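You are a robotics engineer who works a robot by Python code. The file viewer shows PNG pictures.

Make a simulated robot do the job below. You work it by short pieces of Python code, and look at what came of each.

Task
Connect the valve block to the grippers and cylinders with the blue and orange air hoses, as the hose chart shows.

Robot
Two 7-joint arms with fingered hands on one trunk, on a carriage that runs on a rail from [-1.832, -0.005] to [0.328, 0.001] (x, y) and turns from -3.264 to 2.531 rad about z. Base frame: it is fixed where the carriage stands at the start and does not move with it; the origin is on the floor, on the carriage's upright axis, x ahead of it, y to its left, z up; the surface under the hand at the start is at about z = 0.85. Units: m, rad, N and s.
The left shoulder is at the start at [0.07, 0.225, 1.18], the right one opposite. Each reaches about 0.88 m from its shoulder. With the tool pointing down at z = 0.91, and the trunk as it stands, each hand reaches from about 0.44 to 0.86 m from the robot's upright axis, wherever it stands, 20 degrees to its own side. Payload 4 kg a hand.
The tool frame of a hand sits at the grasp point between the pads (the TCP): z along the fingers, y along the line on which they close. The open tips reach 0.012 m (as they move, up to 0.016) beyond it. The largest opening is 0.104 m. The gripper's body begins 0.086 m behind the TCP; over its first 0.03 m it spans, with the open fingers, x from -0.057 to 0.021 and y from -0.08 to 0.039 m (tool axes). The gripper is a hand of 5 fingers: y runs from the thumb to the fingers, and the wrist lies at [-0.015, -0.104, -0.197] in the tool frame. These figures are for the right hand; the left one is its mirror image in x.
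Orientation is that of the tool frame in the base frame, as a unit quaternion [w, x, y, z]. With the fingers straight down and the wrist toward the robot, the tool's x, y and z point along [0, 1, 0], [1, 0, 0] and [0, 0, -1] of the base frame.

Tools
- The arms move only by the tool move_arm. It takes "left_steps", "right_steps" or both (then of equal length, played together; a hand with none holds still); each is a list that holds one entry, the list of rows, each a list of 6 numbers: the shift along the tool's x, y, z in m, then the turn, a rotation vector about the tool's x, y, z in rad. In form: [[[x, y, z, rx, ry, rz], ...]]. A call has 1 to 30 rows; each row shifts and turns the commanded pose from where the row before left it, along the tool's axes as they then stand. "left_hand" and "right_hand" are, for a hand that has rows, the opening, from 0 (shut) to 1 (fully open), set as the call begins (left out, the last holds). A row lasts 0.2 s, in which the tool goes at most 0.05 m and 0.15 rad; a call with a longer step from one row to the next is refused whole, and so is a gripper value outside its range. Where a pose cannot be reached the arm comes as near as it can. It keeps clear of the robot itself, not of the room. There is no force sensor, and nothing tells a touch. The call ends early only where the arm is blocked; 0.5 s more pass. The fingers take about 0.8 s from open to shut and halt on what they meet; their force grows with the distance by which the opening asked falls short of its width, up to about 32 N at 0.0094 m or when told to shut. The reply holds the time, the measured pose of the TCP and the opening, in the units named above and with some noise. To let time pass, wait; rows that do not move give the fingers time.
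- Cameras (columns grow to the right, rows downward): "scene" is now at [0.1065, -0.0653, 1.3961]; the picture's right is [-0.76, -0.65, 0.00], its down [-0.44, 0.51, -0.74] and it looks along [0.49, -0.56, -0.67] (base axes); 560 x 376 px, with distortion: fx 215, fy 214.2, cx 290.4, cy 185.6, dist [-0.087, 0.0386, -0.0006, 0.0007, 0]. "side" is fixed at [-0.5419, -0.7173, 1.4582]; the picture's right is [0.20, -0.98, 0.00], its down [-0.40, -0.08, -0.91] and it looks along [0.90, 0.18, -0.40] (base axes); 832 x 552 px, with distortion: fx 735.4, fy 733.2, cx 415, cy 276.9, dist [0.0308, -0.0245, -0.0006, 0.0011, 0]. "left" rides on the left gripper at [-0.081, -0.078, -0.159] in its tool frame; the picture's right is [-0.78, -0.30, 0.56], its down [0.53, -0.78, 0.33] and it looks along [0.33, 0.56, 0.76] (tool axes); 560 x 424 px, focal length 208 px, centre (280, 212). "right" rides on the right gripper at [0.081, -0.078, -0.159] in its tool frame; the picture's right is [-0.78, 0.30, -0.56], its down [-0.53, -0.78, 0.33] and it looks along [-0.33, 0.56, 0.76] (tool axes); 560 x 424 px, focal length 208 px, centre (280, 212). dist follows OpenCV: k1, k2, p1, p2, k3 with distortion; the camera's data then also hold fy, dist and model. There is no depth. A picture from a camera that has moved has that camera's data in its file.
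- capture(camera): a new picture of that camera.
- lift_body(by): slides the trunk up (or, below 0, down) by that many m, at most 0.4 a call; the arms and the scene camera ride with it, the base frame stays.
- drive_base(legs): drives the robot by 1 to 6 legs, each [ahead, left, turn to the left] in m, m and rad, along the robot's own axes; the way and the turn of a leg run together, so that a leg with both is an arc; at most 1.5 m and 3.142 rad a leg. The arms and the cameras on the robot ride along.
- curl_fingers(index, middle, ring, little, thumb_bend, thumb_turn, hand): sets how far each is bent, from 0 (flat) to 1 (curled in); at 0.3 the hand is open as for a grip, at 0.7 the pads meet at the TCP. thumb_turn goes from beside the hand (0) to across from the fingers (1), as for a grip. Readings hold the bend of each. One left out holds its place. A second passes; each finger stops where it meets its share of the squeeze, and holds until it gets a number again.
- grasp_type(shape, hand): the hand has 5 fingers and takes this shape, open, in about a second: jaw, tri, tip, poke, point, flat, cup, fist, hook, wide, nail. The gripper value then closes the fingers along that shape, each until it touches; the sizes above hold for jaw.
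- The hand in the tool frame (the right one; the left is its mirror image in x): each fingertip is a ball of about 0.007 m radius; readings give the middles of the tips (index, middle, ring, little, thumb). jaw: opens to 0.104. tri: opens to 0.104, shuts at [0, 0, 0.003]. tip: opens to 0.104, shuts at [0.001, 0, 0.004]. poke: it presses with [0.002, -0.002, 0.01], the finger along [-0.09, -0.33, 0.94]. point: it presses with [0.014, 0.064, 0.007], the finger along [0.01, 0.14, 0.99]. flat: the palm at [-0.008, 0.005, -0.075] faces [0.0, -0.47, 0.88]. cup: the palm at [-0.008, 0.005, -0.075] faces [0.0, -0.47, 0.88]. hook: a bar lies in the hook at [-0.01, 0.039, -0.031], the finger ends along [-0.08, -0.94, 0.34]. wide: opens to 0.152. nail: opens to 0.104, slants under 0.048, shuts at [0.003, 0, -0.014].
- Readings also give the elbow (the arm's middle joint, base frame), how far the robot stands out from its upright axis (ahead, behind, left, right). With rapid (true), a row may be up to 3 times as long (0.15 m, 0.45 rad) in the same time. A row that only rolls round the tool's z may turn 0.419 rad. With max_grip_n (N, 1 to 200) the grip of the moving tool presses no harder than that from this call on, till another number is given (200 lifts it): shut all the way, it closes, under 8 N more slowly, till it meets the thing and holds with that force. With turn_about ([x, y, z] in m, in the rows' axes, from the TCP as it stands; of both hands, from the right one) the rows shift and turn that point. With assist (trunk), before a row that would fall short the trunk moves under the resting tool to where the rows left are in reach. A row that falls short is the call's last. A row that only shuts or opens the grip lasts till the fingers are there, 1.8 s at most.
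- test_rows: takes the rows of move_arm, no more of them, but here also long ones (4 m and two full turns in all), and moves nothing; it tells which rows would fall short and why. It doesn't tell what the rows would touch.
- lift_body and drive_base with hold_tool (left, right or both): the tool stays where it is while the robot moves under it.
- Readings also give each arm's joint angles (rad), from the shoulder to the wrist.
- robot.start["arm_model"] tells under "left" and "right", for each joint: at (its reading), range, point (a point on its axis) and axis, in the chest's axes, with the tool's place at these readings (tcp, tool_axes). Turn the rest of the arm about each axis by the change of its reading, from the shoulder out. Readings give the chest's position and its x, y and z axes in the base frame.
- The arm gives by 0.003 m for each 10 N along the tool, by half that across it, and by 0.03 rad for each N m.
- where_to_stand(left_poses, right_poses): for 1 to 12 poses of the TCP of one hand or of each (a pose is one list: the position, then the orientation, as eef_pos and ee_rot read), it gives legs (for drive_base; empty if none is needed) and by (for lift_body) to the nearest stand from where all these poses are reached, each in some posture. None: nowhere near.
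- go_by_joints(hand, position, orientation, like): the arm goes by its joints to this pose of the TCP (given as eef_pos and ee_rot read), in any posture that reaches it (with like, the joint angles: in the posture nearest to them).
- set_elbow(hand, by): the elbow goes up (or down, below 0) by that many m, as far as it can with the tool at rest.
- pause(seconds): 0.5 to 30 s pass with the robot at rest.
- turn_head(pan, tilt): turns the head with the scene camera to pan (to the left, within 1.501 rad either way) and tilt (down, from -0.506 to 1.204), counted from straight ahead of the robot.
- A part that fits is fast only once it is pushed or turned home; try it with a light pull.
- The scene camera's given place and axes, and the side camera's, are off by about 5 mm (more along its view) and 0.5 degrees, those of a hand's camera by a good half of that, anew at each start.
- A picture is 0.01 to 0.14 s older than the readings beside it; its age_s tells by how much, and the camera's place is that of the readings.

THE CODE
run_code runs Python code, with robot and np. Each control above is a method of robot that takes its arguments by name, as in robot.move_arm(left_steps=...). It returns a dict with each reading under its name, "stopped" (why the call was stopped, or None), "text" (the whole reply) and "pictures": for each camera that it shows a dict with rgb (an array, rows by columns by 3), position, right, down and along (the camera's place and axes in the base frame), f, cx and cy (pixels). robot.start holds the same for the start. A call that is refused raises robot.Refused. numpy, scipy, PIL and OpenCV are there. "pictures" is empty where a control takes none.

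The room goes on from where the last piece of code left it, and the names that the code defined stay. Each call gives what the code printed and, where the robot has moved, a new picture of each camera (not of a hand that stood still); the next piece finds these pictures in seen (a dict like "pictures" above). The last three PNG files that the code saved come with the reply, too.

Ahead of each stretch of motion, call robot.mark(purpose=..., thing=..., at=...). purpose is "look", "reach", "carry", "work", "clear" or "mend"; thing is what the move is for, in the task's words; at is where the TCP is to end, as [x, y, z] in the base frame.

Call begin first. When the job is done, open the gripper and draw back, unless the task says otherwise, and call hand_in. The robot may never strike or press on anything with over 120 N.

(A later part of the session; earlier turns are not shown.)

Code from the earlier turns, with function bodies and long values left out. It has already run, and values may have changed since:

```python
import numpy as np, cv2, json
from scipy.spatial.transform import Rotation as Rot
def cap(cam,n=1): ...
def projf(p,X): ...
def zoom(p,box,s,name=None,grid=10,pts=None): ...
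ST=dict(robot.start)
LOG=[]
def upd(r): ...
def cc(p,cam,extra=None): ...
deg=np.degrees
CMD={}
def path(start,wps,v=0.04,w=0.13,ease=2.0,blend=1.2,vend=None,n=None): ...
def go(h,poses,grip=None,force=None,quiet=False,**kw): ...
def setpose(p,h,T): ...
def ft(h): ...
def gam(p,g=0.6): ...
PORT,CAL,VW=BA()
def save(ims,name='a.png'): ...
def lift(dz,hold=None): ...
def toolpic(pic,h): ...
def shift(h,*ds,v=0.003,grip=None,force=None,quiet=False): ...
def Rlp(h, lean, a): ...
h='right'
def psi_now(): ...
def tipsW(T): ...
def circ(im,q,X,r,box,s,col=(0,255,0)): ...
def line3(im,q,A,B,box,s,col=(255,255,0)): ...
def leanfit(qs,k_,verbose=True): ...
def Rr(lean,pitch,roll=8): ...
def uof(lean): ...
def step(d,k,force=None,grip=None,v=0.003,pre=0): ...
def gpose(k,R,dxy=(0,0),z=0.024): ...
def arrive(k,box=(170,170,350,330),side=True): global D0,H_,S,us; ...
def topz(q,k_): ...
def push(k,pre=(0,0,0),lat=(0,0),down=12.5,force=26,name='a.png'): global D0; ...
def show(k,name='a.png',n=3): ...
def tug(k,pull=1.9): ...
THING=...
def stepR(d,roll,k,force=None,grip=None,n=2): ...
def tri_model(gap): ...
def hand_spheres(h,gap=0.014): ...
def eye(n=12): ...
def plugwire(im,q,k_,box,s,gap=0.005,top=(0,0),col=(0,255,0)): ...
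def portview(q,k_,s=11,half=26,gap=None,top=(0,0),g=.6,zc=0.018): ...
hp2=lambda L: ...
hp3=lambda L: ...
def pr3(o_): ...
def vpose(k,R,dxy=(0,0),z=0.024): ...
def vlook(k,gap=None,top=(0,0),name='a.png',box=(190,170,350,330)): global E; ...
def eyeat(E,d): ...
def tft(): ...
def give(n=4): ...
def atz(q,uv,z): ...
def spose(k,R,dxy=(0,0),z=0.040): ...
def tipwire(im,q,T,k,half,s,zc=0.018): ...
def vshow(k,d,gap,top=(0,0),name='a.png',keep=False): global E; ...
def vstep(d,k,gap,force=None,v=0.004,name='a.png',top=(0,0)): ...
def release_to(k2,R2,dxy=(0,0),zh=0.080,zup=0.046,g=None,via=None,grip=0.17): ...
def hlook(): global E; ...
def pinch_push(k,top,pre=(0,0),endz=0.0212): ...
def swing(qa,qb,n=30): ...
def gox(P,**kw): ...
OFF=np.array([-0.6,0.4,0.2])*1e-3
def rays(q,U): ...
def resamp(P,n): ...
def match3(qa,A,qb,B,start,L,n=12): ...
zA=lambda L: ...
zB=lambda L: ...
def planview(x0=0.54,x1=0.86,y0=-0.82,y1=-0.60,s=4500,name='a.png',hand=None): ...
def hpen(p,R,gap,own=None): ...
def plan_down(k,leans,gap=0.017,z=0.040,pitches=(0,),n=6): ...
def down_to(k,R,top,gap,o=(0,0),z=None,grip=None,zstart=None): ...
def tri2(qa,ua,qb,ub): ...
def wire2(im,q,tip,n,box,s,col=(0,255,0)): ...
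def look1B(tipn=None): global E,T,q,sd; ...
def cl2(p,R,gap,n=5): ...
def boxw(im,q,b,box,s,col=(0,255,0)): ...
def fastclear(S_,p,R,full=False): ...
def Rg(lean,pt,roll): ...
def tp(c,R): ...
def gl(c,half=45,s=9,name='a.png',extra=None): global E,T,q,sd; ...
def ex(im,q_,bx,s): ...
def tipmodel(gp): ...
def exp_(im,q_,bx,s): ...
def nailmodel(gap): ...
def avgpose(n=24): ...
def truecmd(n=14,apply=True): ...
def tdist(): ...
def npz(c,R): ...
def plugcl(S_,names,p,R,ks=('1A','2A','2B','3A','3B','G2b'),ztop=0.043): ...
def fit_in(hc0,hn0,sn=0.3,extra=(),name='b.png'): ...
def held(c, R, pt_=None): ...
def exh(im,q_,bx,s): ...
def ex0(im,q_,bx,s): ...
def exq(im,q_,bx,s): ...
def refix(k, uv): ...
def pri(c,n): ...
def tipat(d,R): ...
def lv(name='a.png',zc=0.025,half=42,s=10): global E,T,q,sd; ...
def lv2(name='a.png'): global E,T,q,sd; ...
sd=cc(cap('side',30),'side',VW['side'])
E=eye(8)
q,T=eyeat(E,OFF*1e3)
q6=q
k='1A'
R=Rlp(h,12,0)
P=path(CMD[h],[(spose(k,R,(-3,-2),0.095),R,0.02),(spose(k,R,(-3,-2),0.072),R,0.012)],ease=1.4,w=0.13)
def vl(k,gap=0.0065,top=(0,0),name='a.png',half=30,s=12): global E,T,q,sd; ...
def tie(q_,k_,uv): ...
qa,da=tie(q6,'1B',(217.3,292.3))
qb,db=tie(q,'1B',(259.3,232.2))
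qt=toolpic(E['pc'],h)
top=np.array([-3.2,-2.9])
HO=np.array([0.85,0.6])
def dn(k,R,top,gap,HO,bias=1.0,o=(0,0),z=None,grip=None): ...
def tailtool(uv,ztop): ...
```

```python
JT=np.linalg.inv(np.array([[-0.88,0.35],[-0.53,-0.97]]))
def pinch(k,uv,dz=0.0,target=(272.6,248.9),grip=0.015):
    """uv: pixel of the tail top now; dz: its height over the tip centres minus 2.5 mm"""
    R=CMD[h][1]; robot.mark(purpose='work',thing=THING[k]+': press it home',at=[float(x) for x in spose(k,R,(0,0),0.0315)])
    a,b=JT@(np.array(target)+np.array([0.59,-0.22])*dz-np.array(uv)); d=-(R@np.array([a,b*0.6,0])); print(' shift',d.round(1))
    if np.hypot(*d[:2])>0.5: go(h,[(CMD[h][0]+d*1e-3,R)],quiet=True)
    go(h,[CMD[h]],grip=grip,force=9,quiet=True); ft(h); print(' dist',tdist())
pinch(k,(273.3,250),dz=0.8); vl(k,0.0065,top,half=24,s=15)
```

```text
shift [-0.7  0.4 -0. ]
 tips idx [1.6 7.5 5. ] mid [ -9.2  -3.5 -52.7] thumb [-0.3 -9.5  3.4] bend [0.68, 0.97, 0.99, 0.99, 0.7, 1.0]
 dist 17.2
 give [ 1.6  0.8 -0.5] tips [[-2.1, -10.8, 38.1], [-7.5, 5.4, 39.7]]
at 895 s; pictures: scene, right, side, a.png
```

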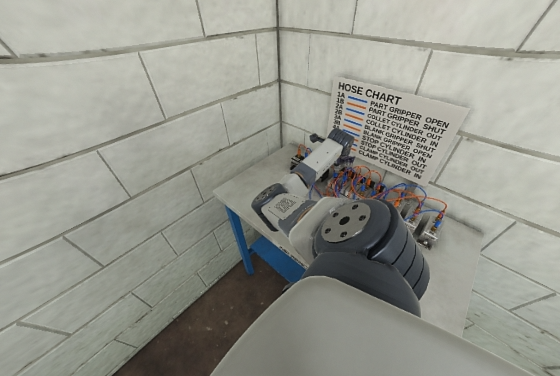

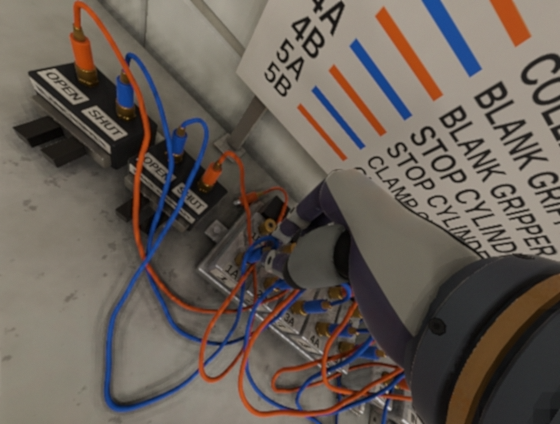

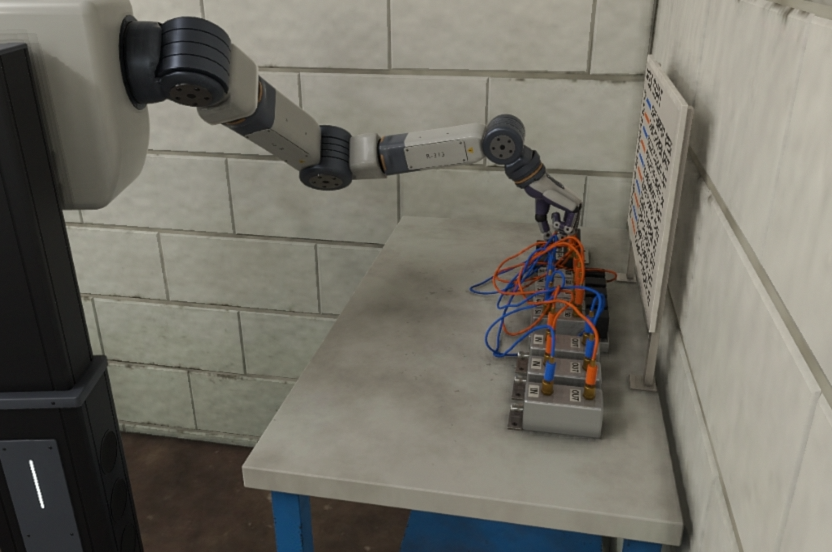

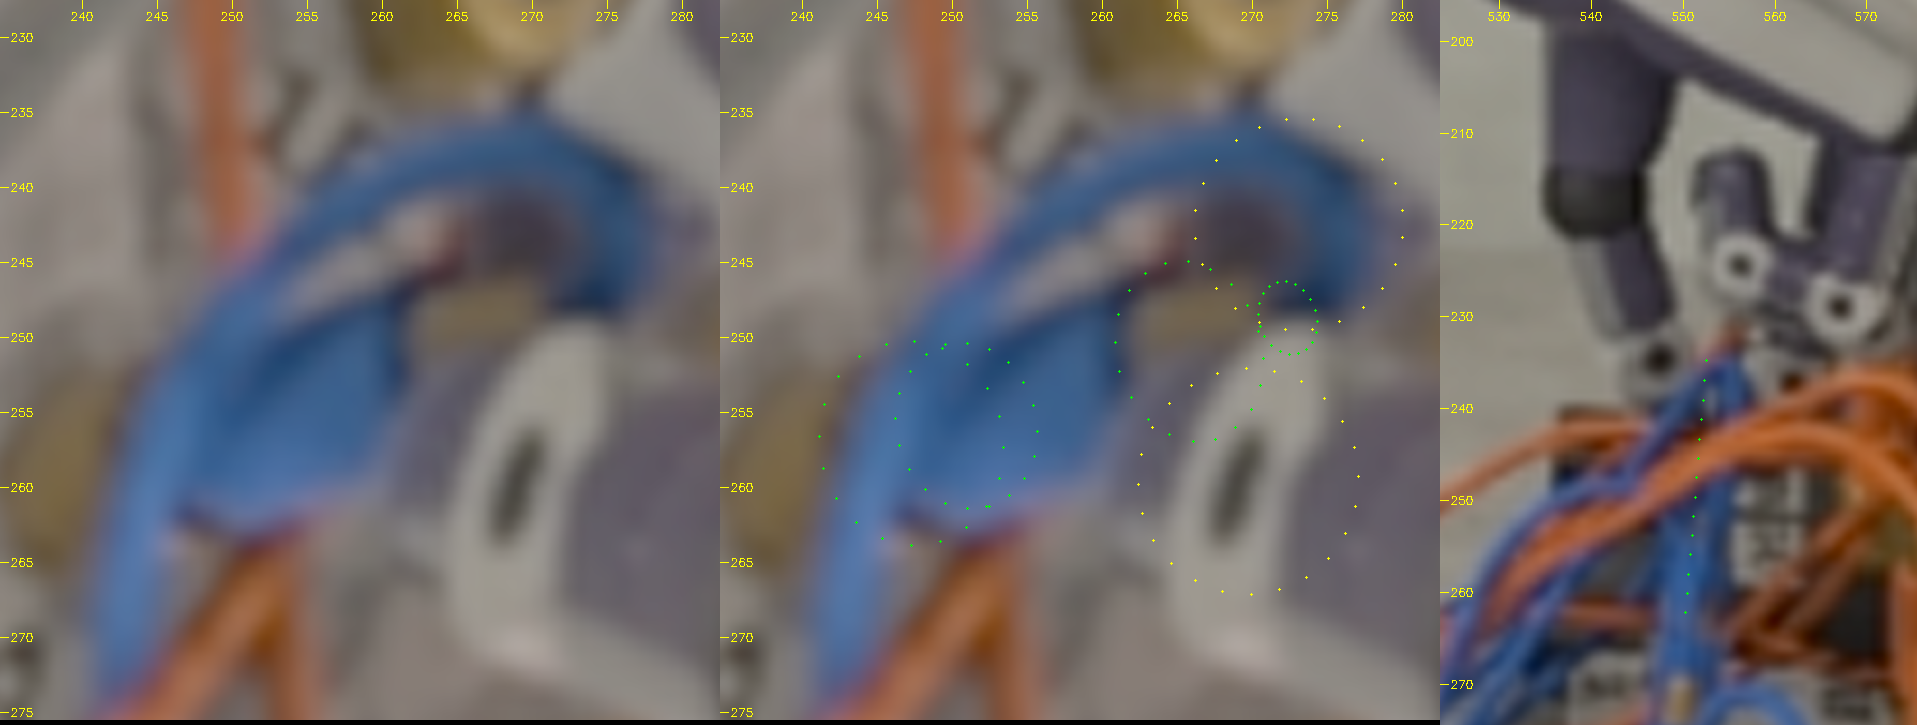

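```python
def stage1(k,top,dz=-5.0):
    shift(h,(-top[0]*0.6,-top[1]*0.6,dz*0.35),(-top[0]*0.92,-top[1]*0.92,dz),v=0.003,quiet=True); ft(h); print(' dist',tdist()); vl(k,0.006,(0,0),half=24,s=15)
stage1(k,(-2.4,-2.6))
```

```text
tips idx [1.6 7.5 5. ] mid [ -9.6  -3.  -58.4] thumb [ 0.8 -8.8  2.6] bend [0.68, 1.0, 1.0, 1.0, 0.7, 1.0]
 dist 16.5
 give [-0.3 -0.3  3.9] tips [[-0.8, -8.9, 35.3], [-5.0, 6.8, 37.7]]
at 896 s; pictures: scene, side, a.png
```

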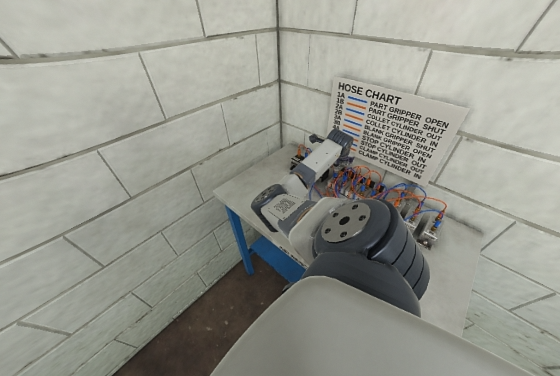

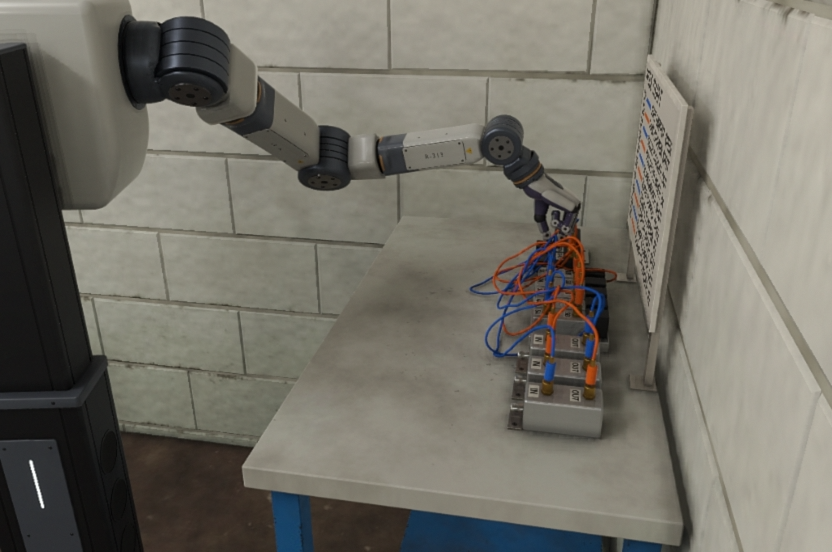

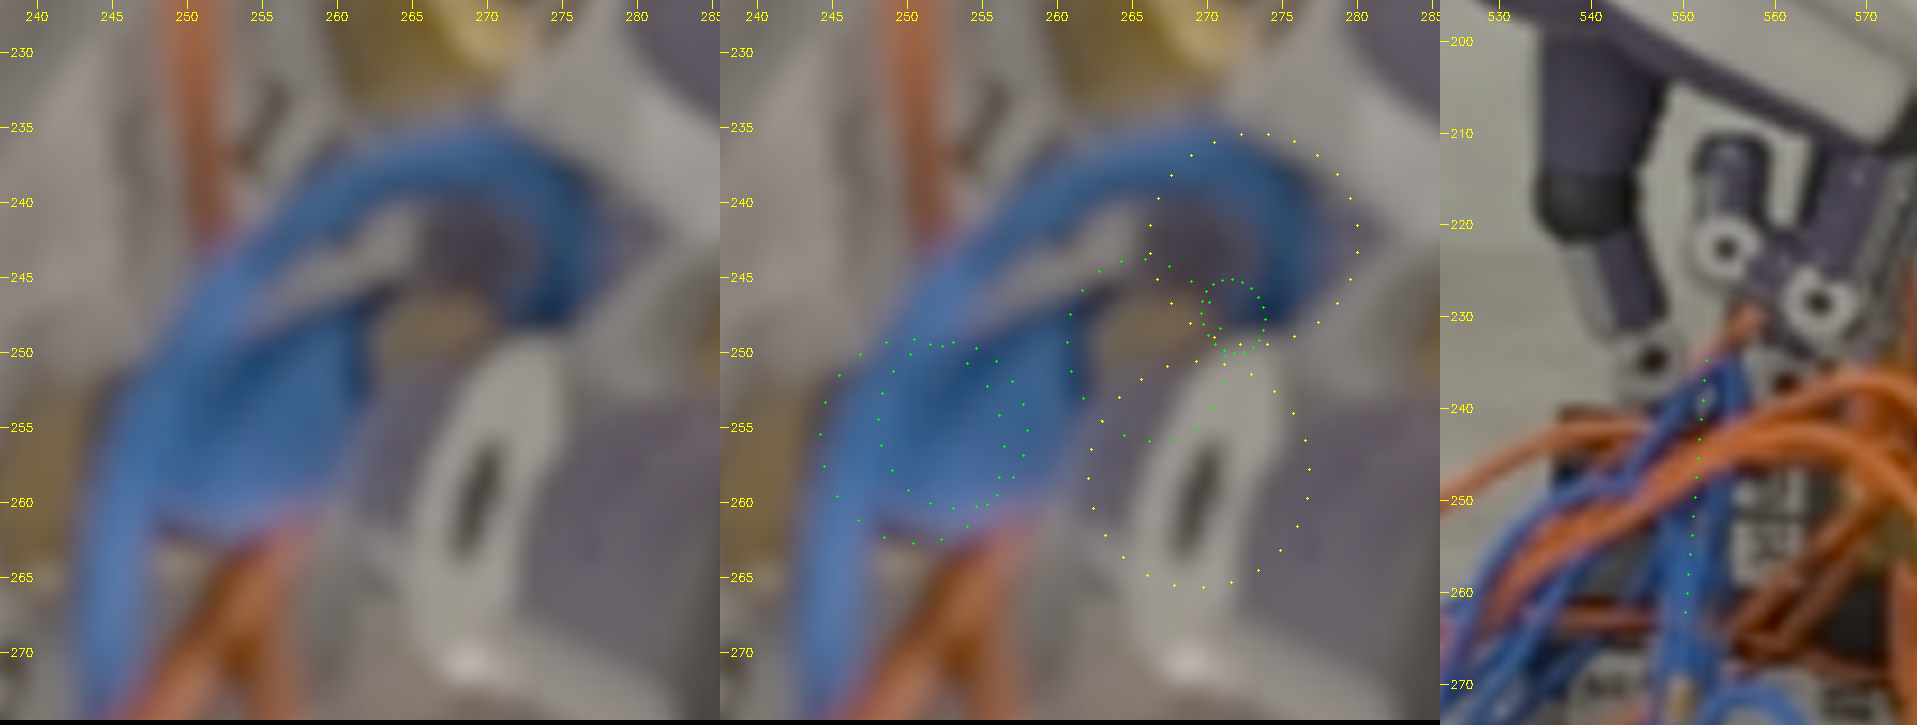

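```python
def stage2(k,lat=(0,0),endz=0.0212):
    p,R=CMD[h]; ze=spose(k,R,(0,0),endz)[2]; a=p+np.array([lat[0],lat[1],0])*1e-3
    go(h,path(CMD[h],[(a+[0,0,-0.003],R,0.0035),(np.r_[a[:2],ze],R,0.004)],ease=1),quiet=True); ft(h); g=give(0)[0]
    print(' dist',tdist(),'tips z',round(endz*1e3+g[2],1),'~%.0f N'%(g[2]/0.3)); vl(k,0.0,(0,0),half=24,s=15); return g
g=stage2(k,(1.0,0.8))
```

```text
tips idx [2.4 4.3 4.1] mid [ -8.6  -3.2 -56.9] thumb [-3.2 -1.7  1.3] bend [0.7, 0.99, 1.0, 1.0, 0.7, 1.0]
 dist 8.7 tips z 23.4 ~7 N
 give [-3.7 -2.7  2.2] tips [[-1.4, -6.0, 21.5], [-8.2, -1.3, 24.3]]
at 898 s; pictures: scene, right, side, a.png
```

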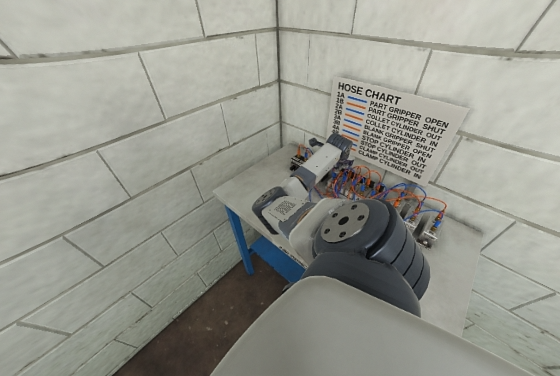

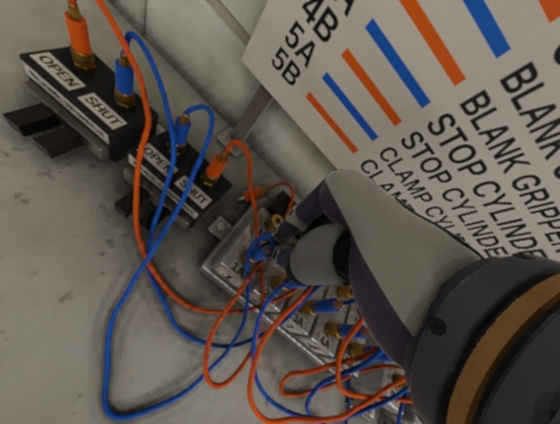

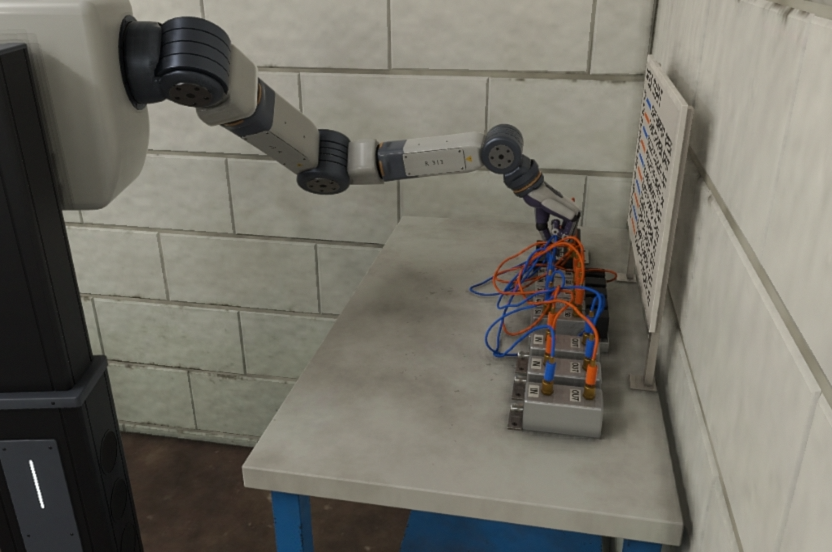

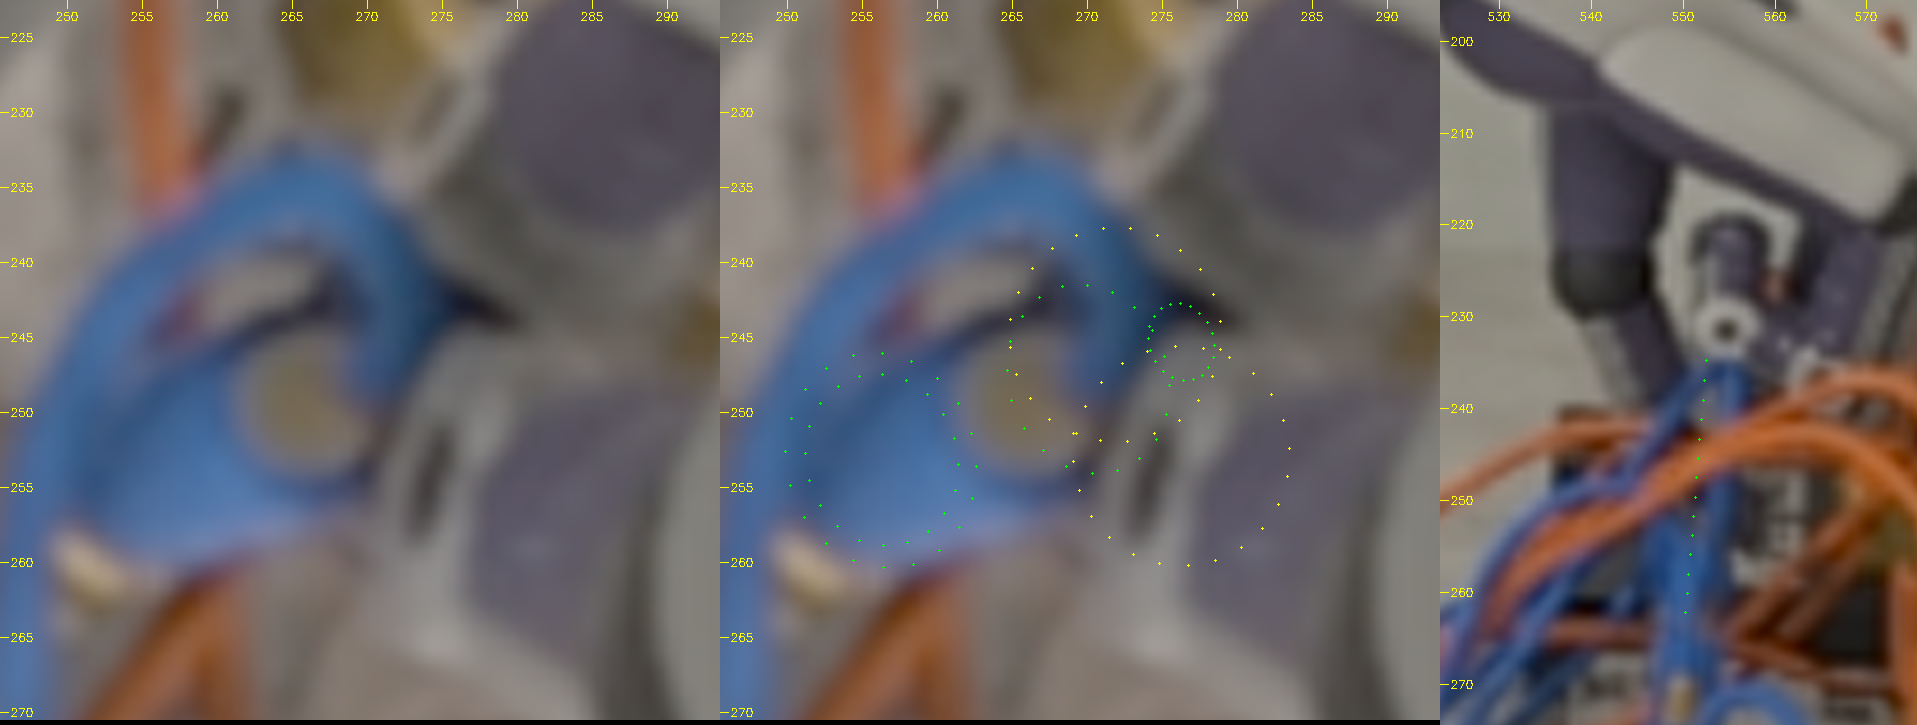

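```python
import inspect
k='1A'
vl(k,0.0,(0,0),half=40,s=9)
sdd=cap('side',20); sc_=cap('scene',20)
i1=zoom(gam(sdd,.7),(520,170,700,330),6,grid=20)
save([i1],'b.png')
i2=zoom(gam(E['q'],.6),(0,0,560,424),2,grid=50)
save([i2],'c.png')
```

```text
give [-3.7 -2.7  2.2] tips [[-1.4, -6.0, 21.5], [-8.2, -1.3, 24.3]]
at 898 s; pictures: a.png, b.png, c.png
```

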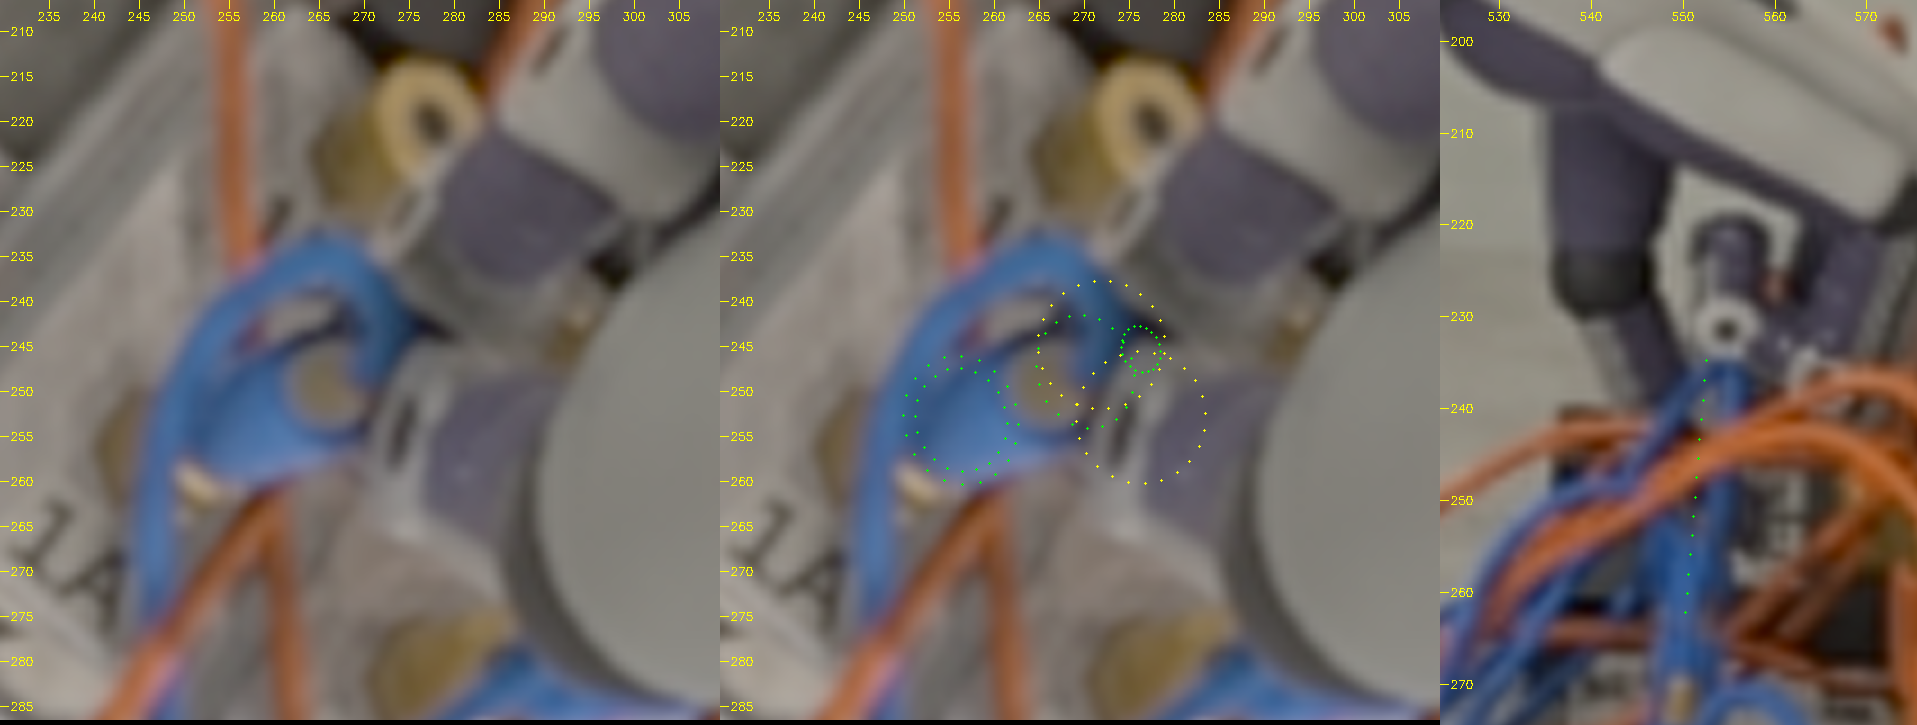

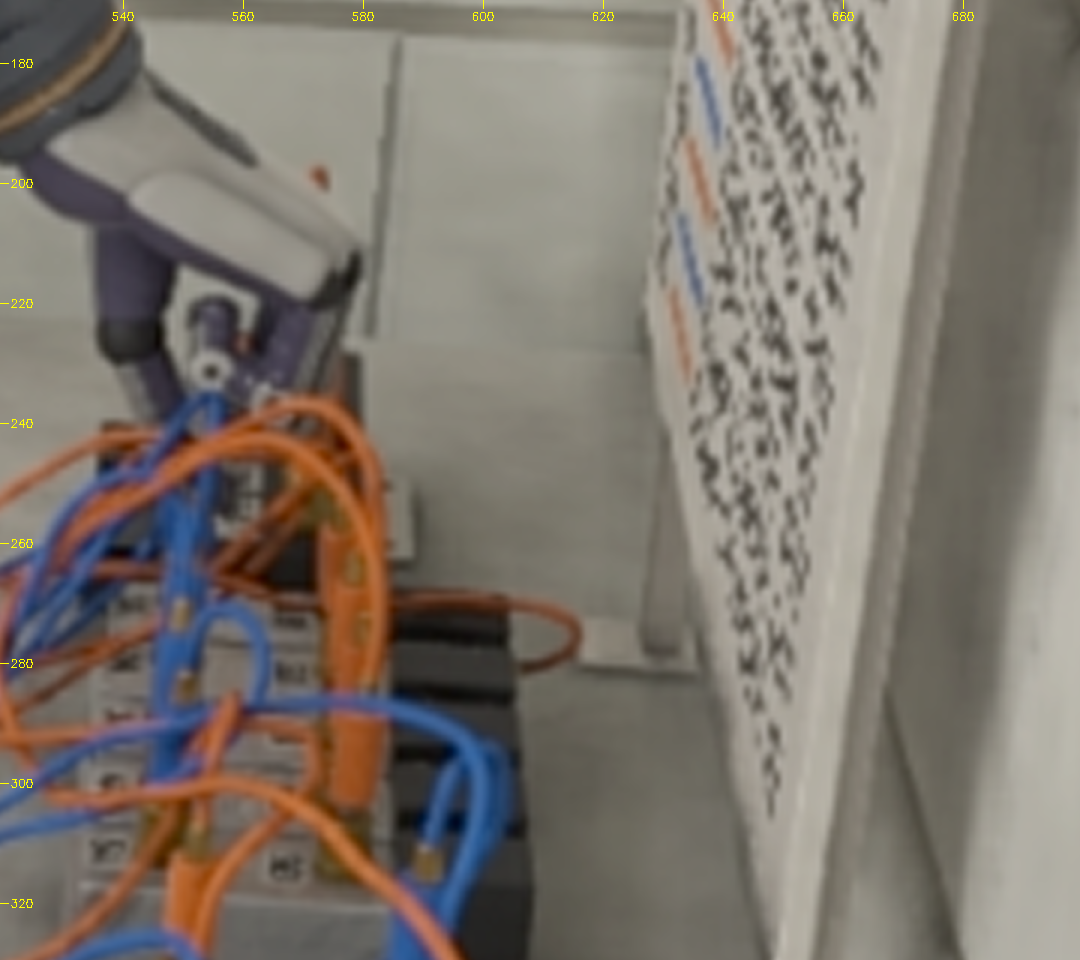

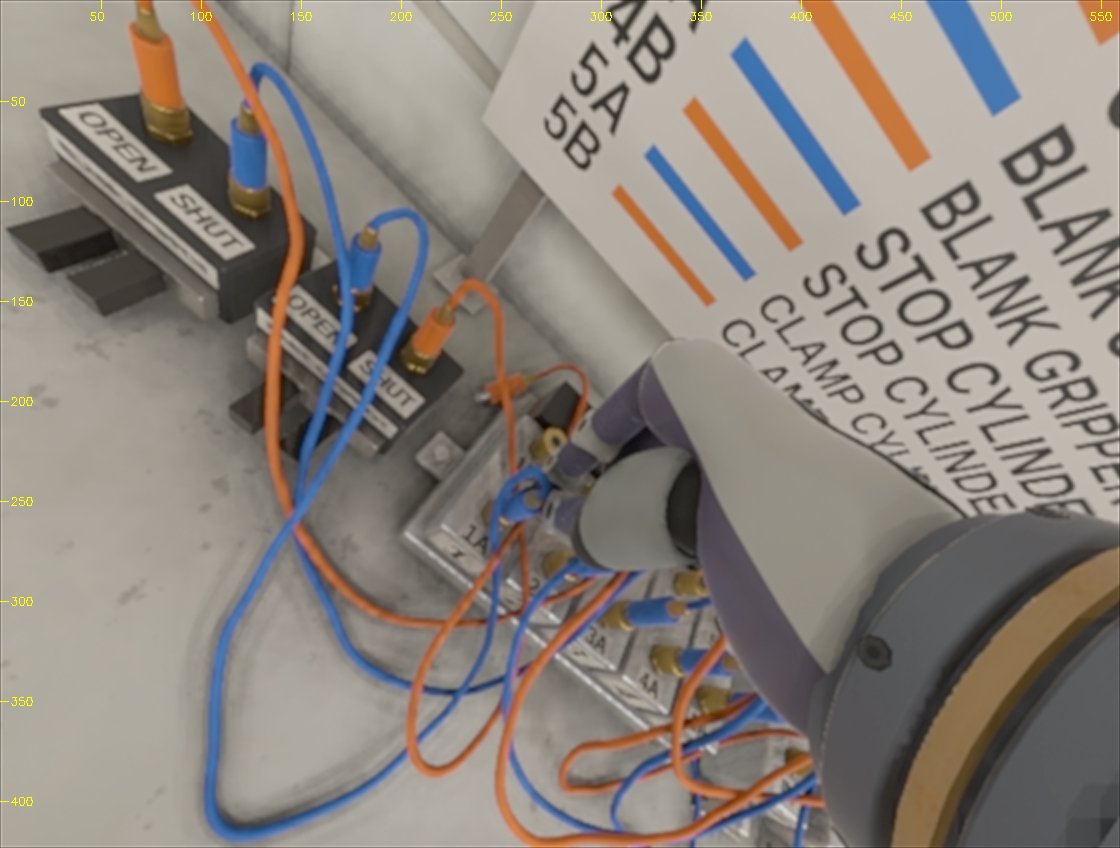

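```python
np.set_printoptions(precision=4,suppress=True,linewidth=200)
def showlog(a,b):
    for i in range(a,b):
        e=LOG[i]; f=np.array(e['right_fingertips'])*1e3; c=e.get('cmd')
        p=np.array(e['right_eef_pos']); kk=min(PORT,key=lambda k_:np.linalg.norm(PORT[k_][:2]-p[:2]))
        Rq=Rot.from_quat(np.roll(e['right_ee_rot'],-1)).as_matrix()
        gv=((p-c[1][0])*1e3).round(1) if c and c[0]=='right' else None
        print(i,e['t'],e['right_shape'],kk,'p',((p-PORT[kk])*1e3).round(1),'pitch %.0f'%deg(np.arccos(-Rq[2,2])),'gv',gv,'i',f[0],'m',f[1],'t',f[4])
showlog(344,425)
```

```text
7.7 5. ] m [ -7.8  -2.9 -51.9] t [ -1.  -14.1   2.1]
361 670.0 tip G1a p [ 2.4  3.6 24.5] pitch 70 gv [2.8 2.1 0.6] i [1.1 7.7 5. ] m [ -7.9  -2.4 -58.4] t [ -1.1 -12.4   1.8]
362 671.0 tip G1a p [ 2.1  3.1 22.3] pitch 70 gv [3.  1.6 3.9] i [0.8 8.5 4. ] m [ -7.9  -2.4 -58.4] t [  0.2 -12.    1.8]
363 671.7 tip G1a p [ 1.1  3.4 22.5] pitch 70 gv [2.4 2.7 7.6] i [0.8 8.5 4. ] m [ -7.9  -2.4 -58.4] t [  0.2 -12.    1.8]
364 672.7 tip G1a p [-0.4  0.6 16.8] pitch 70 gv [0.9 0.3 5.4] i [0.8 8.5 4. ] m [ -7.9  -2.4 -58.4] t [  0.2 -12.    1.8]
365 673.5 tip G1a p [ 0.9  1.7 17.6] pitch 70 gv [ 1.9  0.8 -1.2] i [1.4 8.2 4.6] m [ -7.9  -2.4 -58.4] t [ -0.3 -11.6   1.7]
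366 674.1 tip G1a p [ 1.3  1.5 18.1] pitch 70 gv [ 2.3  0.6 -2.9] i [1.4 8.2 4.6] m [ -7.9  -2.4 -58.4] t [ -0.3 -11.6   1.7]
367 677.5 tip G1b p [ 2.6  1.4 24.9] pitch 70 gv [ 2.4  0.3 -1.3] i [-0.2 16.5  4.4] m [ -8.8  -2.4 -47.9] t [ -0.7 -18.1   2.9]
368 678.0 tip G1b p [ 1.   2.9 25.2] pitch 70 gv [ 0.8  0.  -1. ] i [-0.2 16.5  4.4] m [ -8.8  -2.4 -47.9] t [ -0.7 -18.1   2.9]
369 679.2 tip G1b p [ 2.7  3.6 27.2] pitch 70 gv [2.5 0.7 1. ] i [9.  7.5 4.7] m [ -9.1  -3.2 -50.3] t [  1.  -12.2   2.7]
370 680.9 tip G1b p [ 2.2  1.8 19.4] pitch 70 gv [2.8 1.3 5.7] i [1.  8.8 4.4] m [ -9.2  -2.1 -58.6] t [-5.5 -9.8  1. ]
371 682.0 tip G1b p [ 0.2 -0.1 17.9] pitch 70 gv [ 2.6 -0.3  7.7] i [1.  8.8 4.4] m [ -9.2  -2.1 -58.6] t [-5.9 -8.   0.3]
372 682.9 tip G1b p [-3.4  1.2 14.7] pitch 70 gv [0.9 0.8 5.5] i [1.  8.8 4.4] m [ -9.2  -2.1 -58.6] t [-5.9 -8.   0.3]
373 683.7 tip G1b p [-1.3  1.  14. ] pitch 70 gv [3.  0.8 8.4] i [1.  8.8 4.4] m [ -9.2  -2.1 -58.6] t [-5.9 -8.   0.3]
374 684.7 tip G1b p [-1.1 -0.  16. ] pitch 70 gv [ 2.9  0.1 -2. ] i [0.9 9.  3.8] m [ -9.2  -2.1 -58.6] t [-3.5 -9.   0.8]
375 688.2 tip G2a p [ 5.5 42.7 14.5] pitch 72 gv [ 1.2  2.  -0.7] i [ 0.2 16.7  4.2] m [ -7.9  -3.4 -46.5] t [ -1.4 -17.9   1.8]
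376 690.0 tip G2a p [ 0.4  4.2 25.3] pitch 72 gv [ 1.7  3.1 -0.9] i [ 0.2 16.7  4.2] m [ -7.9  -3.4 -46.5] t [ -0.4 -17.3   3.2]
377 691.3 tip G2a p [ 1.9  1.  11.1] pitch 72 gv [ 1.2  1.9 -0.1] i [ 0.2 20.3  4. ] m [ -7.9  -3.4 -46.5] t [ -0.6 -20.6   3.1]
378 693.5 tip G2a p [ 1.9 38.4 47.8] pitch 72 gv [ 0.4  1.4 -0.4] i [-0.2 17.1  4.1] m [ -7.9  -3.4 -46.5] t [ -0.5 -17.7   2.7]
379 695.7 tip G2a p [-0.6  0.2 25.5] pitch 72 gv [ 1.5 -0.2 -0.7] i [-0.2 17.1  4.1] m [ -7.9  -3.4 -46.5] t [ -0.5 -17.7   2.7]
380 696.5 tip G2a p [-1.1  3.  27.5] pitch 72 gv [1.3 1.  1.3] i [-0.2 17.1  4.1] m [ -7.9  -3.4 -46.5] t [ -0.5 -17.7   2.7]
381 698.1 tip G2a p [-0.6  3.4 27.1] pitch 72 gv [1.8 1.4 0.9] i [ 0.9 10.9  3.2] m [ -8.   -3.1 -54.5] t [  0.1 -12.5   3.4]
382 699.8 tip G2a p [ 1.5  4.5 21.5] pitch 73 gv [3.4 4.5 7.8] i [ 0.9 10.9  3.2] m [ -7.2  -1.9 -58. ] t [ -5.  -10.1   2.5]
383 700.4 tip G2a p [ 0.8  5.1 20.5] pitch 73 gv [2.7 2.5 7.8] i [ 0.6 11.3  4.7] m [ -7.2  -1.9 -58. ] t [-6.6 -8.2  1.3]
384 701.2 tip G2a p [ 2.4  4.2 21.2] pitch 72 gv [3.3 2.6 0.5] i [ 0.6 11.3  4.7] m [ -7.2  -1.9 -58. ] t [-5.7 -8.   1.3]
385 702.9 tip G2a p [ 0.1 -3.  24.3] pitch 72 gv [ 0.8  0.5 -1.9] i [ 0.1 18.1  3.7] m [ -9.1  -4.2 -47.5] t [  0.1 -17.8   2.8]
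386 703.4 tip G2a p [-0.5 -1.  24.5] pitch 72 gv [ 1.2  1.5 -1.7] i [ 0.1 18.1  3.7] m [ -9.1  -4.2 -47.5] t [  0.1 -17.8   2.8]
387 705.0 tip G2a p [-0.8 -1.5 24.4] pitch 72 gv [ 0.9  1.  -1.8] i [0.9 9.  3.2] m [ -8.4  -3.2 -53.3] t [ -0.2 -11.5   3.5]
388 706.2 tip G2a p [-2.1 -4.6 23.7] pitch 72 gv [-0.6 -2.9  4.5] i [2.4 5.6 2.1] m [ -9.2  -2.6 -58.3] t [-1.6 -4.3  0.5]
389 707.3 tip G2a p [ 1.1 -1.9 22.1] pitch 72 gv [ 2.3 -0.2 -2.1] i [-0.7 19.7  4.4] m [ -8.6  -3.2 -49.2] t [  0.2 -19.7   2.9]
390 709.3 tip G2a p [11.2 77.1 18. ] pitch 72 gv [ 1.6  1.6 -0.2] i [-1.1 19.   4.2] m [ -8.   -3.3 -47.6] t [  0.2 -19.7   2.9]
391 713.3 tip G2a p [  2.5   4.8 104.6] pitch 0 gv [ 1.5  0.8 -0.4] i [-1.1 19.   4.2] m [ -8.   -3.3 -47.6] t [  0.2 -19.7   2.9]
392 714.2 tri G2a p [  2.3   4.6 104.2] pitch 0 gv None i [ 8.6 58.3  3. ] m [-9.4 54.5  4.8] t [ -0.2 -59.2   1.6]
393 724.5 tri G2a p [ 0.3  6.1 28.5] pitch 0 gv [ 1.2  2.7 -0.7] i [ 9.3 41.6  3.9] m [-9.5 41.8  4.3] t [ -0.1 -42.2   2.9]
394 726.2 tri G2a p [ 0.2  6.1 28.7] pitch 0 gv [ 1.1  2.7 -0.5] i [ 8.  18.1  2.9] m [-9.3 17.8  4.3] t [ -0.5 -18.4   2.7]
395 727.8 tri G2a p [-0.1  5.9 28.8] pitch 0 gv [ 0.8  2.5 -0.4] i [9.3 8.5 3.7] m [-8.4  7.5  4.9] t [  0.  -10.1   3.8]
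396 729.2 tri G2a p [-0.9  2.3 28. ] pitch 0 gv [1.  2.3 3.8] i [9.9 8.6 5.1] m [-7.   7.6  4.8] t [ 0.3 -8.5  3. ]
397 730.2 tri G2a p [ 2.   5.7 23.8] pitch 0 gv [ 3.4  5.7 10.6] i [10.1  9.3  4.6] m [-10.9   2.3   0.6] t [-1.9 -4.4  1.1]
398 731.2 tri G2a p [ 2.2  5.5 24. ] pitch 0 gv [3.6 4.  0.8] i [10.1  9.3  4.6] m [-10.9   2.3   0.6] t [-1.9 -4.4  1.1]
399 732.8 tri G2a p [ 0.7  2.6 23.2] pitch 0 gv [ 2.1  1.1 -0. ] i [ 9.1 29.8  4.1] m [-9.4 28.7  4.1] t [  0.3 -29.7   2.4]
400 734.3 tri G2a p [-1.   1.1 95. ] pitch 0 gv [ 0.4 -0.4 -0.2] i [ 9.1 29.8  4.1] m [-9.4 28.7  4.1] t [  0.3 -29.7   2.4]
401 735.2 tip G2a p [ 0.2  2.4 95.6] pitch 0 gv None i [ 0.  58.7  2.3] m [ -9.   -3.3 -43.9] t [ -0.1 -59.    1.6]
402 736.9 tip G2a p [ 3.3 -2.3 44. ] pitch 0 gv [ 1.9  1.2 -1.2] i [-0.3 33.5  4.1] m [ -9.5  -4.  -47. ] t [ -0.4 -33.9   2.5]
403 738.2 tip G2a p [ 3.4 -2.2 44.3] pitch 0 gv [ 2.   1.3 -0.9] i [ 1.2 14.1  4. ] m [ -9.5  -4.  -47. ] t [  0.8 -16.1   2.8]
404 739.3 tip G2a p [ 2.9 -0.8 65.8] pitch 0 gv [ 1.5  0.7 -0.4] i [ 1.2 14.1  4. ] m [ -9.5  -4.  -47. ] t [  0.3 -15.1   2.6]
405 741.0 tip G2a p [ 4.7 -2.4 50.2] pitch 1 gv [3.9 1.  5.5] i [2.4 7.3 1.6] m [ -7.7  -3.4 -56.9] t [ 1.3 -3.3  0.2]
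406 742.2 tip G2a p [ 3.  -2.1 54.5] pitch 0 gv [ 2.2  0.3 -0.2] i [-0.1 17.9  4.5] m [ -8.7  -2.4 -48.6] t [  0.1 -20.1   3.7]
407 743.7 tip G2a p [-5.1 -3.2 43.9] pitch 0 gv [ 1.3 -0.5 -0.8] i [ 0.8 10.7  3.8] m [ -9.   -4.2 -49.4] t [  0.2 -12.8   2.7]
408 745.6 tip G2a p [-5.  -2.8 44.4] pitch 0 gv [ 1.4 -0.1 -0.3] i [1.6 7.  4.1] m [ -8.8  -2.8 -53.8] t [ 0.2 -9.9  2.3]
409 746.7 tip G2a p [-1.4 -1.1 42.5] pitch 0 gv [0.8 0.7 3.8] i [1.6 7.  4.1] m [ -8.5  -2.4 -58.3] t [ 0.2 -9.9  2.3]
410 748.0 tip G2a p [ 0.4 -0.3 35.7] pitch 0 gv [3.  1.8 6. ] i [1.6 7.  4.1] m [ -8.5  -2.4 -58.3] t [-1.1 -8.9  2.3]
411 748.7 tip G2a p [ 1.8  0.3 34.2] pitch 1 gv [4.4 2.4 9. ] i [1.  6.1 3.4] m [ -8.5  -2.4 -58.3] t [-0.8 -8.   2.1]
412 749.8 tip G2a p [ 0.7 -0.5 37.3] pitch 0 gv [ 3.3  1.6 -0.5] i [1.  6.1 3.4] m [ -8.5  -2.4 -58.3] t [-0.8 -8.6  3.2]
413 750.6 tip G2a p [ 1.2 -1.5 41.5] pitch 0 gv [3.8 0.6 0.5] i [2.  0.9 2. ] m [ -8.   -1.9 -59.9] t [-0.1 -6.5  2.2]
414 752.6 tip G2b p [-1.4 -1.8 83.2] pitch 0 gv [ 1.8  0.  -1. ] i [ 0.3 15.5  3.5] m [ -8.7  -3.2 -46.8] t [ -0.4 -16.8   2.8]
415 754.5 tip G2a p [-4.3  0.4 44. ] pitch 0 gv [0.7 0.7 0.1] i [ 0.3 15.5  3.5] m [ -8.7  -3.2 -46.8] t [ -0.4 -16.8   2.8]
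416 755.2 tip G2a p [-4.1  0.6 37.8] pitch 0 gv [ 1.5  1.5 -1.6] i [ 0.3 15.5  3.5] m [ -8.7  -3.2 -46.8] t [ -0.4 -16.8   2.8]
417 756.8 tip G2a p [-4.1  0.5 38.1] pitch 0 gv [ 1.5  1.4 -1.3] i [0.9 7.  4. ] m [ -7.9  -3.2 -52.2] t [-0.3 -8.9  3.6]
418 758.5 tip G2a p [-2.3 -0.1 35. ] pitch 1 gv [0.3 1.4 9.6] i [0.9 7.  4. ] m [ -8.6  -2.6 -58.2] t [-1.2 -8.8  3.2]
419 759.2 tip G2a p [-1.3 -0.  36.3] pitch 0 gv [1.3 1.5 1. ] i [1.4 5.9 4. ] m [ -8.6  -2.6 -58.2] t [-1.2 -8.8  3.2]
420 761.1 tip G2b p [-2.2  0.  83.6] pitch 0 gv [ 2.2  1.5 -0.3] i [ 0.3 16.3  3.8] m [ -9.5  -3.8 -47.4] t [  0.6 -17.2   2.9]
421 762.5 tip G2b p [-2.5  0.6 43.2] pitch 0 gv [ 1.7  2.1 -1.4] i [ 0.3 16.3  3.8] m [ -9.5  -3.8 -47.4] t [  0.6 -17.2   2.9]
422 764.1 tip G2b p [-2.4 -0.4 45.4] pitch 0 gv [2.3 1.1 0.8] i [1.4 6.7 5. ] m [ -8.5  -4.1 -52.5] t [-0.9 -9.4  4.2]
423 765.7 tip G2b p [-0.2 -1.2 34.5] pitch 1 gv [2.7 0.3 9.4] i [1.2 7.1 5.7] m [ -9.   -2.3 -59.1] t [-2.2 -9.4  4.1]
424 766.6 tip G2b p [-0.8  0.3 36.7] pitch 0 gv [2.1 1.8 2.3] i [0.9 6.1 4.3] m [ -9.   -2.3 -59.1] t [-2.2 -9.4  4.1]
at 898 s; pictures: none, as the robot has not moved
```

```python
showlog(425,436); print(); showlog(484,492); print(); showlog(344,361)
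```

```text
425 768.9 tip 1B p [ 36.    4.3 114.8] pitch 0 gv [37.   5.8 -1.1] i [ 1.  15.   3.8] m [ -8.9  -3.9 -46.5] t [ -0.2 -16.9   2.6]
426 770.2 tip 1B p [ 36.2   4.5 174.2] pitch 0 gv None i [ 1.  15.   3.8] m [ -8.9  -3.9 -46.5] t [ -0.2 -16.9   2.6]
427 772.5 tip 1A p [  6.1 156.1 189.1] pitch 0 gv [-1.2  0.8 -1.5] i [ 1.  15.   3.8] m [ -8.9  -3.9 -46.5] t [ -0.2 -16.9   2.6]
428 776.3 tip 1A p [  2.6 105.1 165.8] pitch 0 gv None i [ 1.  15.   3.8] m [ -8.9  -3.9 -46.5] t [ -0.2 -16.9   2.6]
429 778.3 tip 1B p [  0.  -1. 115.] pitch 0 gv [-0.5  0.2 -0.1] i [ 1.  15.   3.8] m [ -8.9  -3.9 -46.5] t [ -0.2 -16.9   2.6]
430 780.2 tip 1B p [ 0.6 -1.3 45.4] pitch 0 gv [-1.  -0.1  0.6] i [ 1.  15.   3.8] m [ -8.9  -3.9 -46.5] t [ -0.2 -16.9   2.6]
431 782.5 tip 1B p [ 1.1 -1.6 45.5] pitch 0 gv [-0.5 -0.   0.7] i [1.8 5.3 4.8] m [ -8.1  -2.7 -54.5] t [-1.5 -8.5  3.1]
432 784.1 tip 1B p [ 1.5 -2.  42.7] pitch 0 gv [-0.1  0.6  0.1] i [ 0.6 14.3  4.1] m [ -7.9  -2.5 -47.1] t [  0.1 -15.2   2.5]
433 785.4 tip 1B p [ 1.3 -3.6 43. ] pitch 0 gv [ 0.  -0.6  0.4] i [0.1 6.3 5.1] m [ -8.1  -3.  -52.8] t [-0.7 -9.8  3.7]
434 787.6 tip 1B p [ 2.1 -0.4 23.7] pitch 0 gv [ 0.5  0.7 -0.6] i [ 4.6 -1.7  2.3] m [ -7.7  -3.2 -56.8] t [-2.7 -2.2  2. ]
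435 788.5 tip 1B p [ 2.3  3.4 25.4] pitch 0 gv [-0.3  0.  -0.4] i [ 3.2 -0.7  2.4] m [ -7.1  -3.6 -53.6] t [-4.8 -2.9  3.6]

484 887.8 nail 1B p [ 36.1 -23.6 109.9] pitch 10 gv None i [  3.3  15.  -14.1] m [ -8.6  -4.7 -46.9] t [  1.9 -15.5 -15.3]
485 888.7 tip 1B p [ 35.8 -23.7 110.4] pitch 10 gv None i [-0.1 57.1  3.2] m [ -8.6  -4.7 -46.9] t [  1.6 -58.3   2. ]
486 891.4 tip 1A p [-3.1 -3.5 74. ] pitch 0 gv [-0.2  0.  -1.1] i [ 1.4 14.4  4.5] m [ -8.6  -4.7 -46.9] t [ -0.5 -16.2   3.5]
487 893.3 tip 1A p [-4.5 -3.5 42. ] pitch 0 gv [ 0.2  1.5 -1.1] i [ 1.4 14.4  4.5] m [ -8.6  -4.7 -46.9] t [ -0.5 -16.2   3.5]
488 894.0 tip 1A p [-3.8 -3.2 43.4] pitch 0 gv [1.6 1.4 0.3] i [ 1.4 14.4  4.5] m [ -8.6  -4.7 -46.9] t [ -0.5 -16.2   3.5]
489 895.3 tip 1A p [-4.  -3.3 43.6] pitch 0 gv [1.4 1.3 0.5] i [1.6 7.5 5. ] m [ -9.2  -3.5 -52.7] t [-0.3 -9.5  3.4]
490 896.3 tip 1A p [-3.8 -2.6 42.2] pitch 0 gv [-0.6 -0.4  4.1] i [1.6 7.5 5. ] m [ -9.6  -3.  -58.4] t [ 0.8 -8.8  2.6]
491 897.8 tip 1A p [-6.2 -3.5 27.2] pitch 0 gv [-4.  -2.1  2.9] i [2.4 4.3 4.1] m [ -8.6  -3.2 -56.9] t [-3.2 -1.7  1.3]

344 645.6 tip G1b p [-16.7  39.1 100.3] pitch 92 gv None i [-0.2 58.5  2.2] m [ -8.6  -4.  -47. ] t [  1.6 -58.6   2.4]
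345 648.2 tip G1b p [ 1.4 20.6 42.5] pitch 70 gv [ 0.6  0.2 -0.5] i [-0.2 14.8  4. ] m [ -8.6  -4.  -47. ] t [  0.1 -16.7   3. ]
346 649.5 tip G1b p [-3.4 -0.2 40.7] pitch 70 gv [ 1.1  0.6 -0.4] i [-0.2 14.8  4. ] m [ -8.6  -4.  -47. ] t [  0.  -16.2   3. ]
347 651.2 tip G1b p [-3.   1.7 43. ] pitch 70 gv [1.5 2.5 1.9] i [2.1 5.2 4.1] m [ -9.   -4.9 -53.3] t [ -0.4 -10.2   4.1]
348 652.2 tip G1b p [ 0.8  1.4 41.3] pitch 70 gv [1.3 1.  1.2] i [2.1 5.2 4.1] m [ -9.   -2.8 -58.2] t [ -0.4 -10.2   4.1]
349 653.4 tip G1b p [ 1.3  2.5 40.4] pitch 70 gv [1.8 2.1 2.3] i [2.4 6.1 5.7] m [ -9.   -2.8 -58.2] t [-0.1 -8.5  2.5]
350 654.1 tip G1b p [ 0.9  3.1 39.6] pitch 70 gv [2.4 2.7 4. ] i [2.4 6.1 5.7] m [ -9.   -2.8 -58.2] t [-2.3 -8.3  3.3]
351 655.2 tip G1b p [-0.7  2.1 38.2] pitch 70 gv [1.3 1.7 4.6] i [2.1 6.4 4.7] m [ -9.   -2.8 -58.2] t [-2.5 -6.8  3. ]
352 655.7 tip G1b p [ 1.2  3.  39.4] pitch 70 gv [3.2 2.6 7.8] i [2.1 6.4 4.7] m [ -9.   -2.8 -58.2] t [-2.5 -6.8  3. ]
353 656.6 tip G1b p [ 1.2  2.3 39.3] pitch 70 gv [2.4 1.1 0.5] i [1.6 6.2 5.5] m [ -9.   -2.8 -58.2] t [-2.5 -6.8  3. ]
354 659.3 tip G1b p [13.8 53.6 50.7] pitch 70 gv [ 1.5  2.1 -0.1] i [ 0.9 15.1  3.2] m [ -9.2  -4.  -46.6] t [  0.  -17.8   3. ]
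355 661.4 tip G1a p [ 1.4  4.2 41.5] pitch 70 gv [2.7 1.7 0.3] i [ 0.9 15.1  3.2] m [ -9.2  -4.  -46.6] t [  0.  -17.8   3. ]
356 663.0 tip G1a p [ 0.1  2.  41.9] pitch 70 gv [ 1.4 -0.5  0.7] i [1.8 0.9 3.3] m [ -8.3  -4.4 -54. ] t [-0.8 -5.2  0.9]
357 664.2 tip G1a p [-0.6  2.  39.9] pitch 70 gv [0.7 0.1 4.2] i [2.  0.7 2.6] m [ -8.2  -1.9 -59.1] t [-4.1 -1.8 -0.4]
358 665.3 tip G1a p [-1.6 -0.8 40.5] pitch 70 gv [3.2 0.3 1.2] i [2.  0.7 2.6] m [ -8.2  -1.9 -59.1] t [-4.1 -1.8 -0.4]
359 667.7 tip G1a p [ 1.4  5.6 24.5] pitch 70 gv [ 1.5  1.9 -0.4] i [ 0.7 16.4  4.3] m [ -9.1  -4.2 -47.1] t [  0.8 -18.4   2.6]
360 669.1 tip G1a p [ 1.3  5.4 24.4] pitch 70 gv [ 1.4  1.7 -0.5] i [1.1 7.7 5. ] m [ -7.8  -2.9 -51.9] t [ -1.  -14.1   2.1]
at 898 s; pictures: none, as the robot has not moved
```

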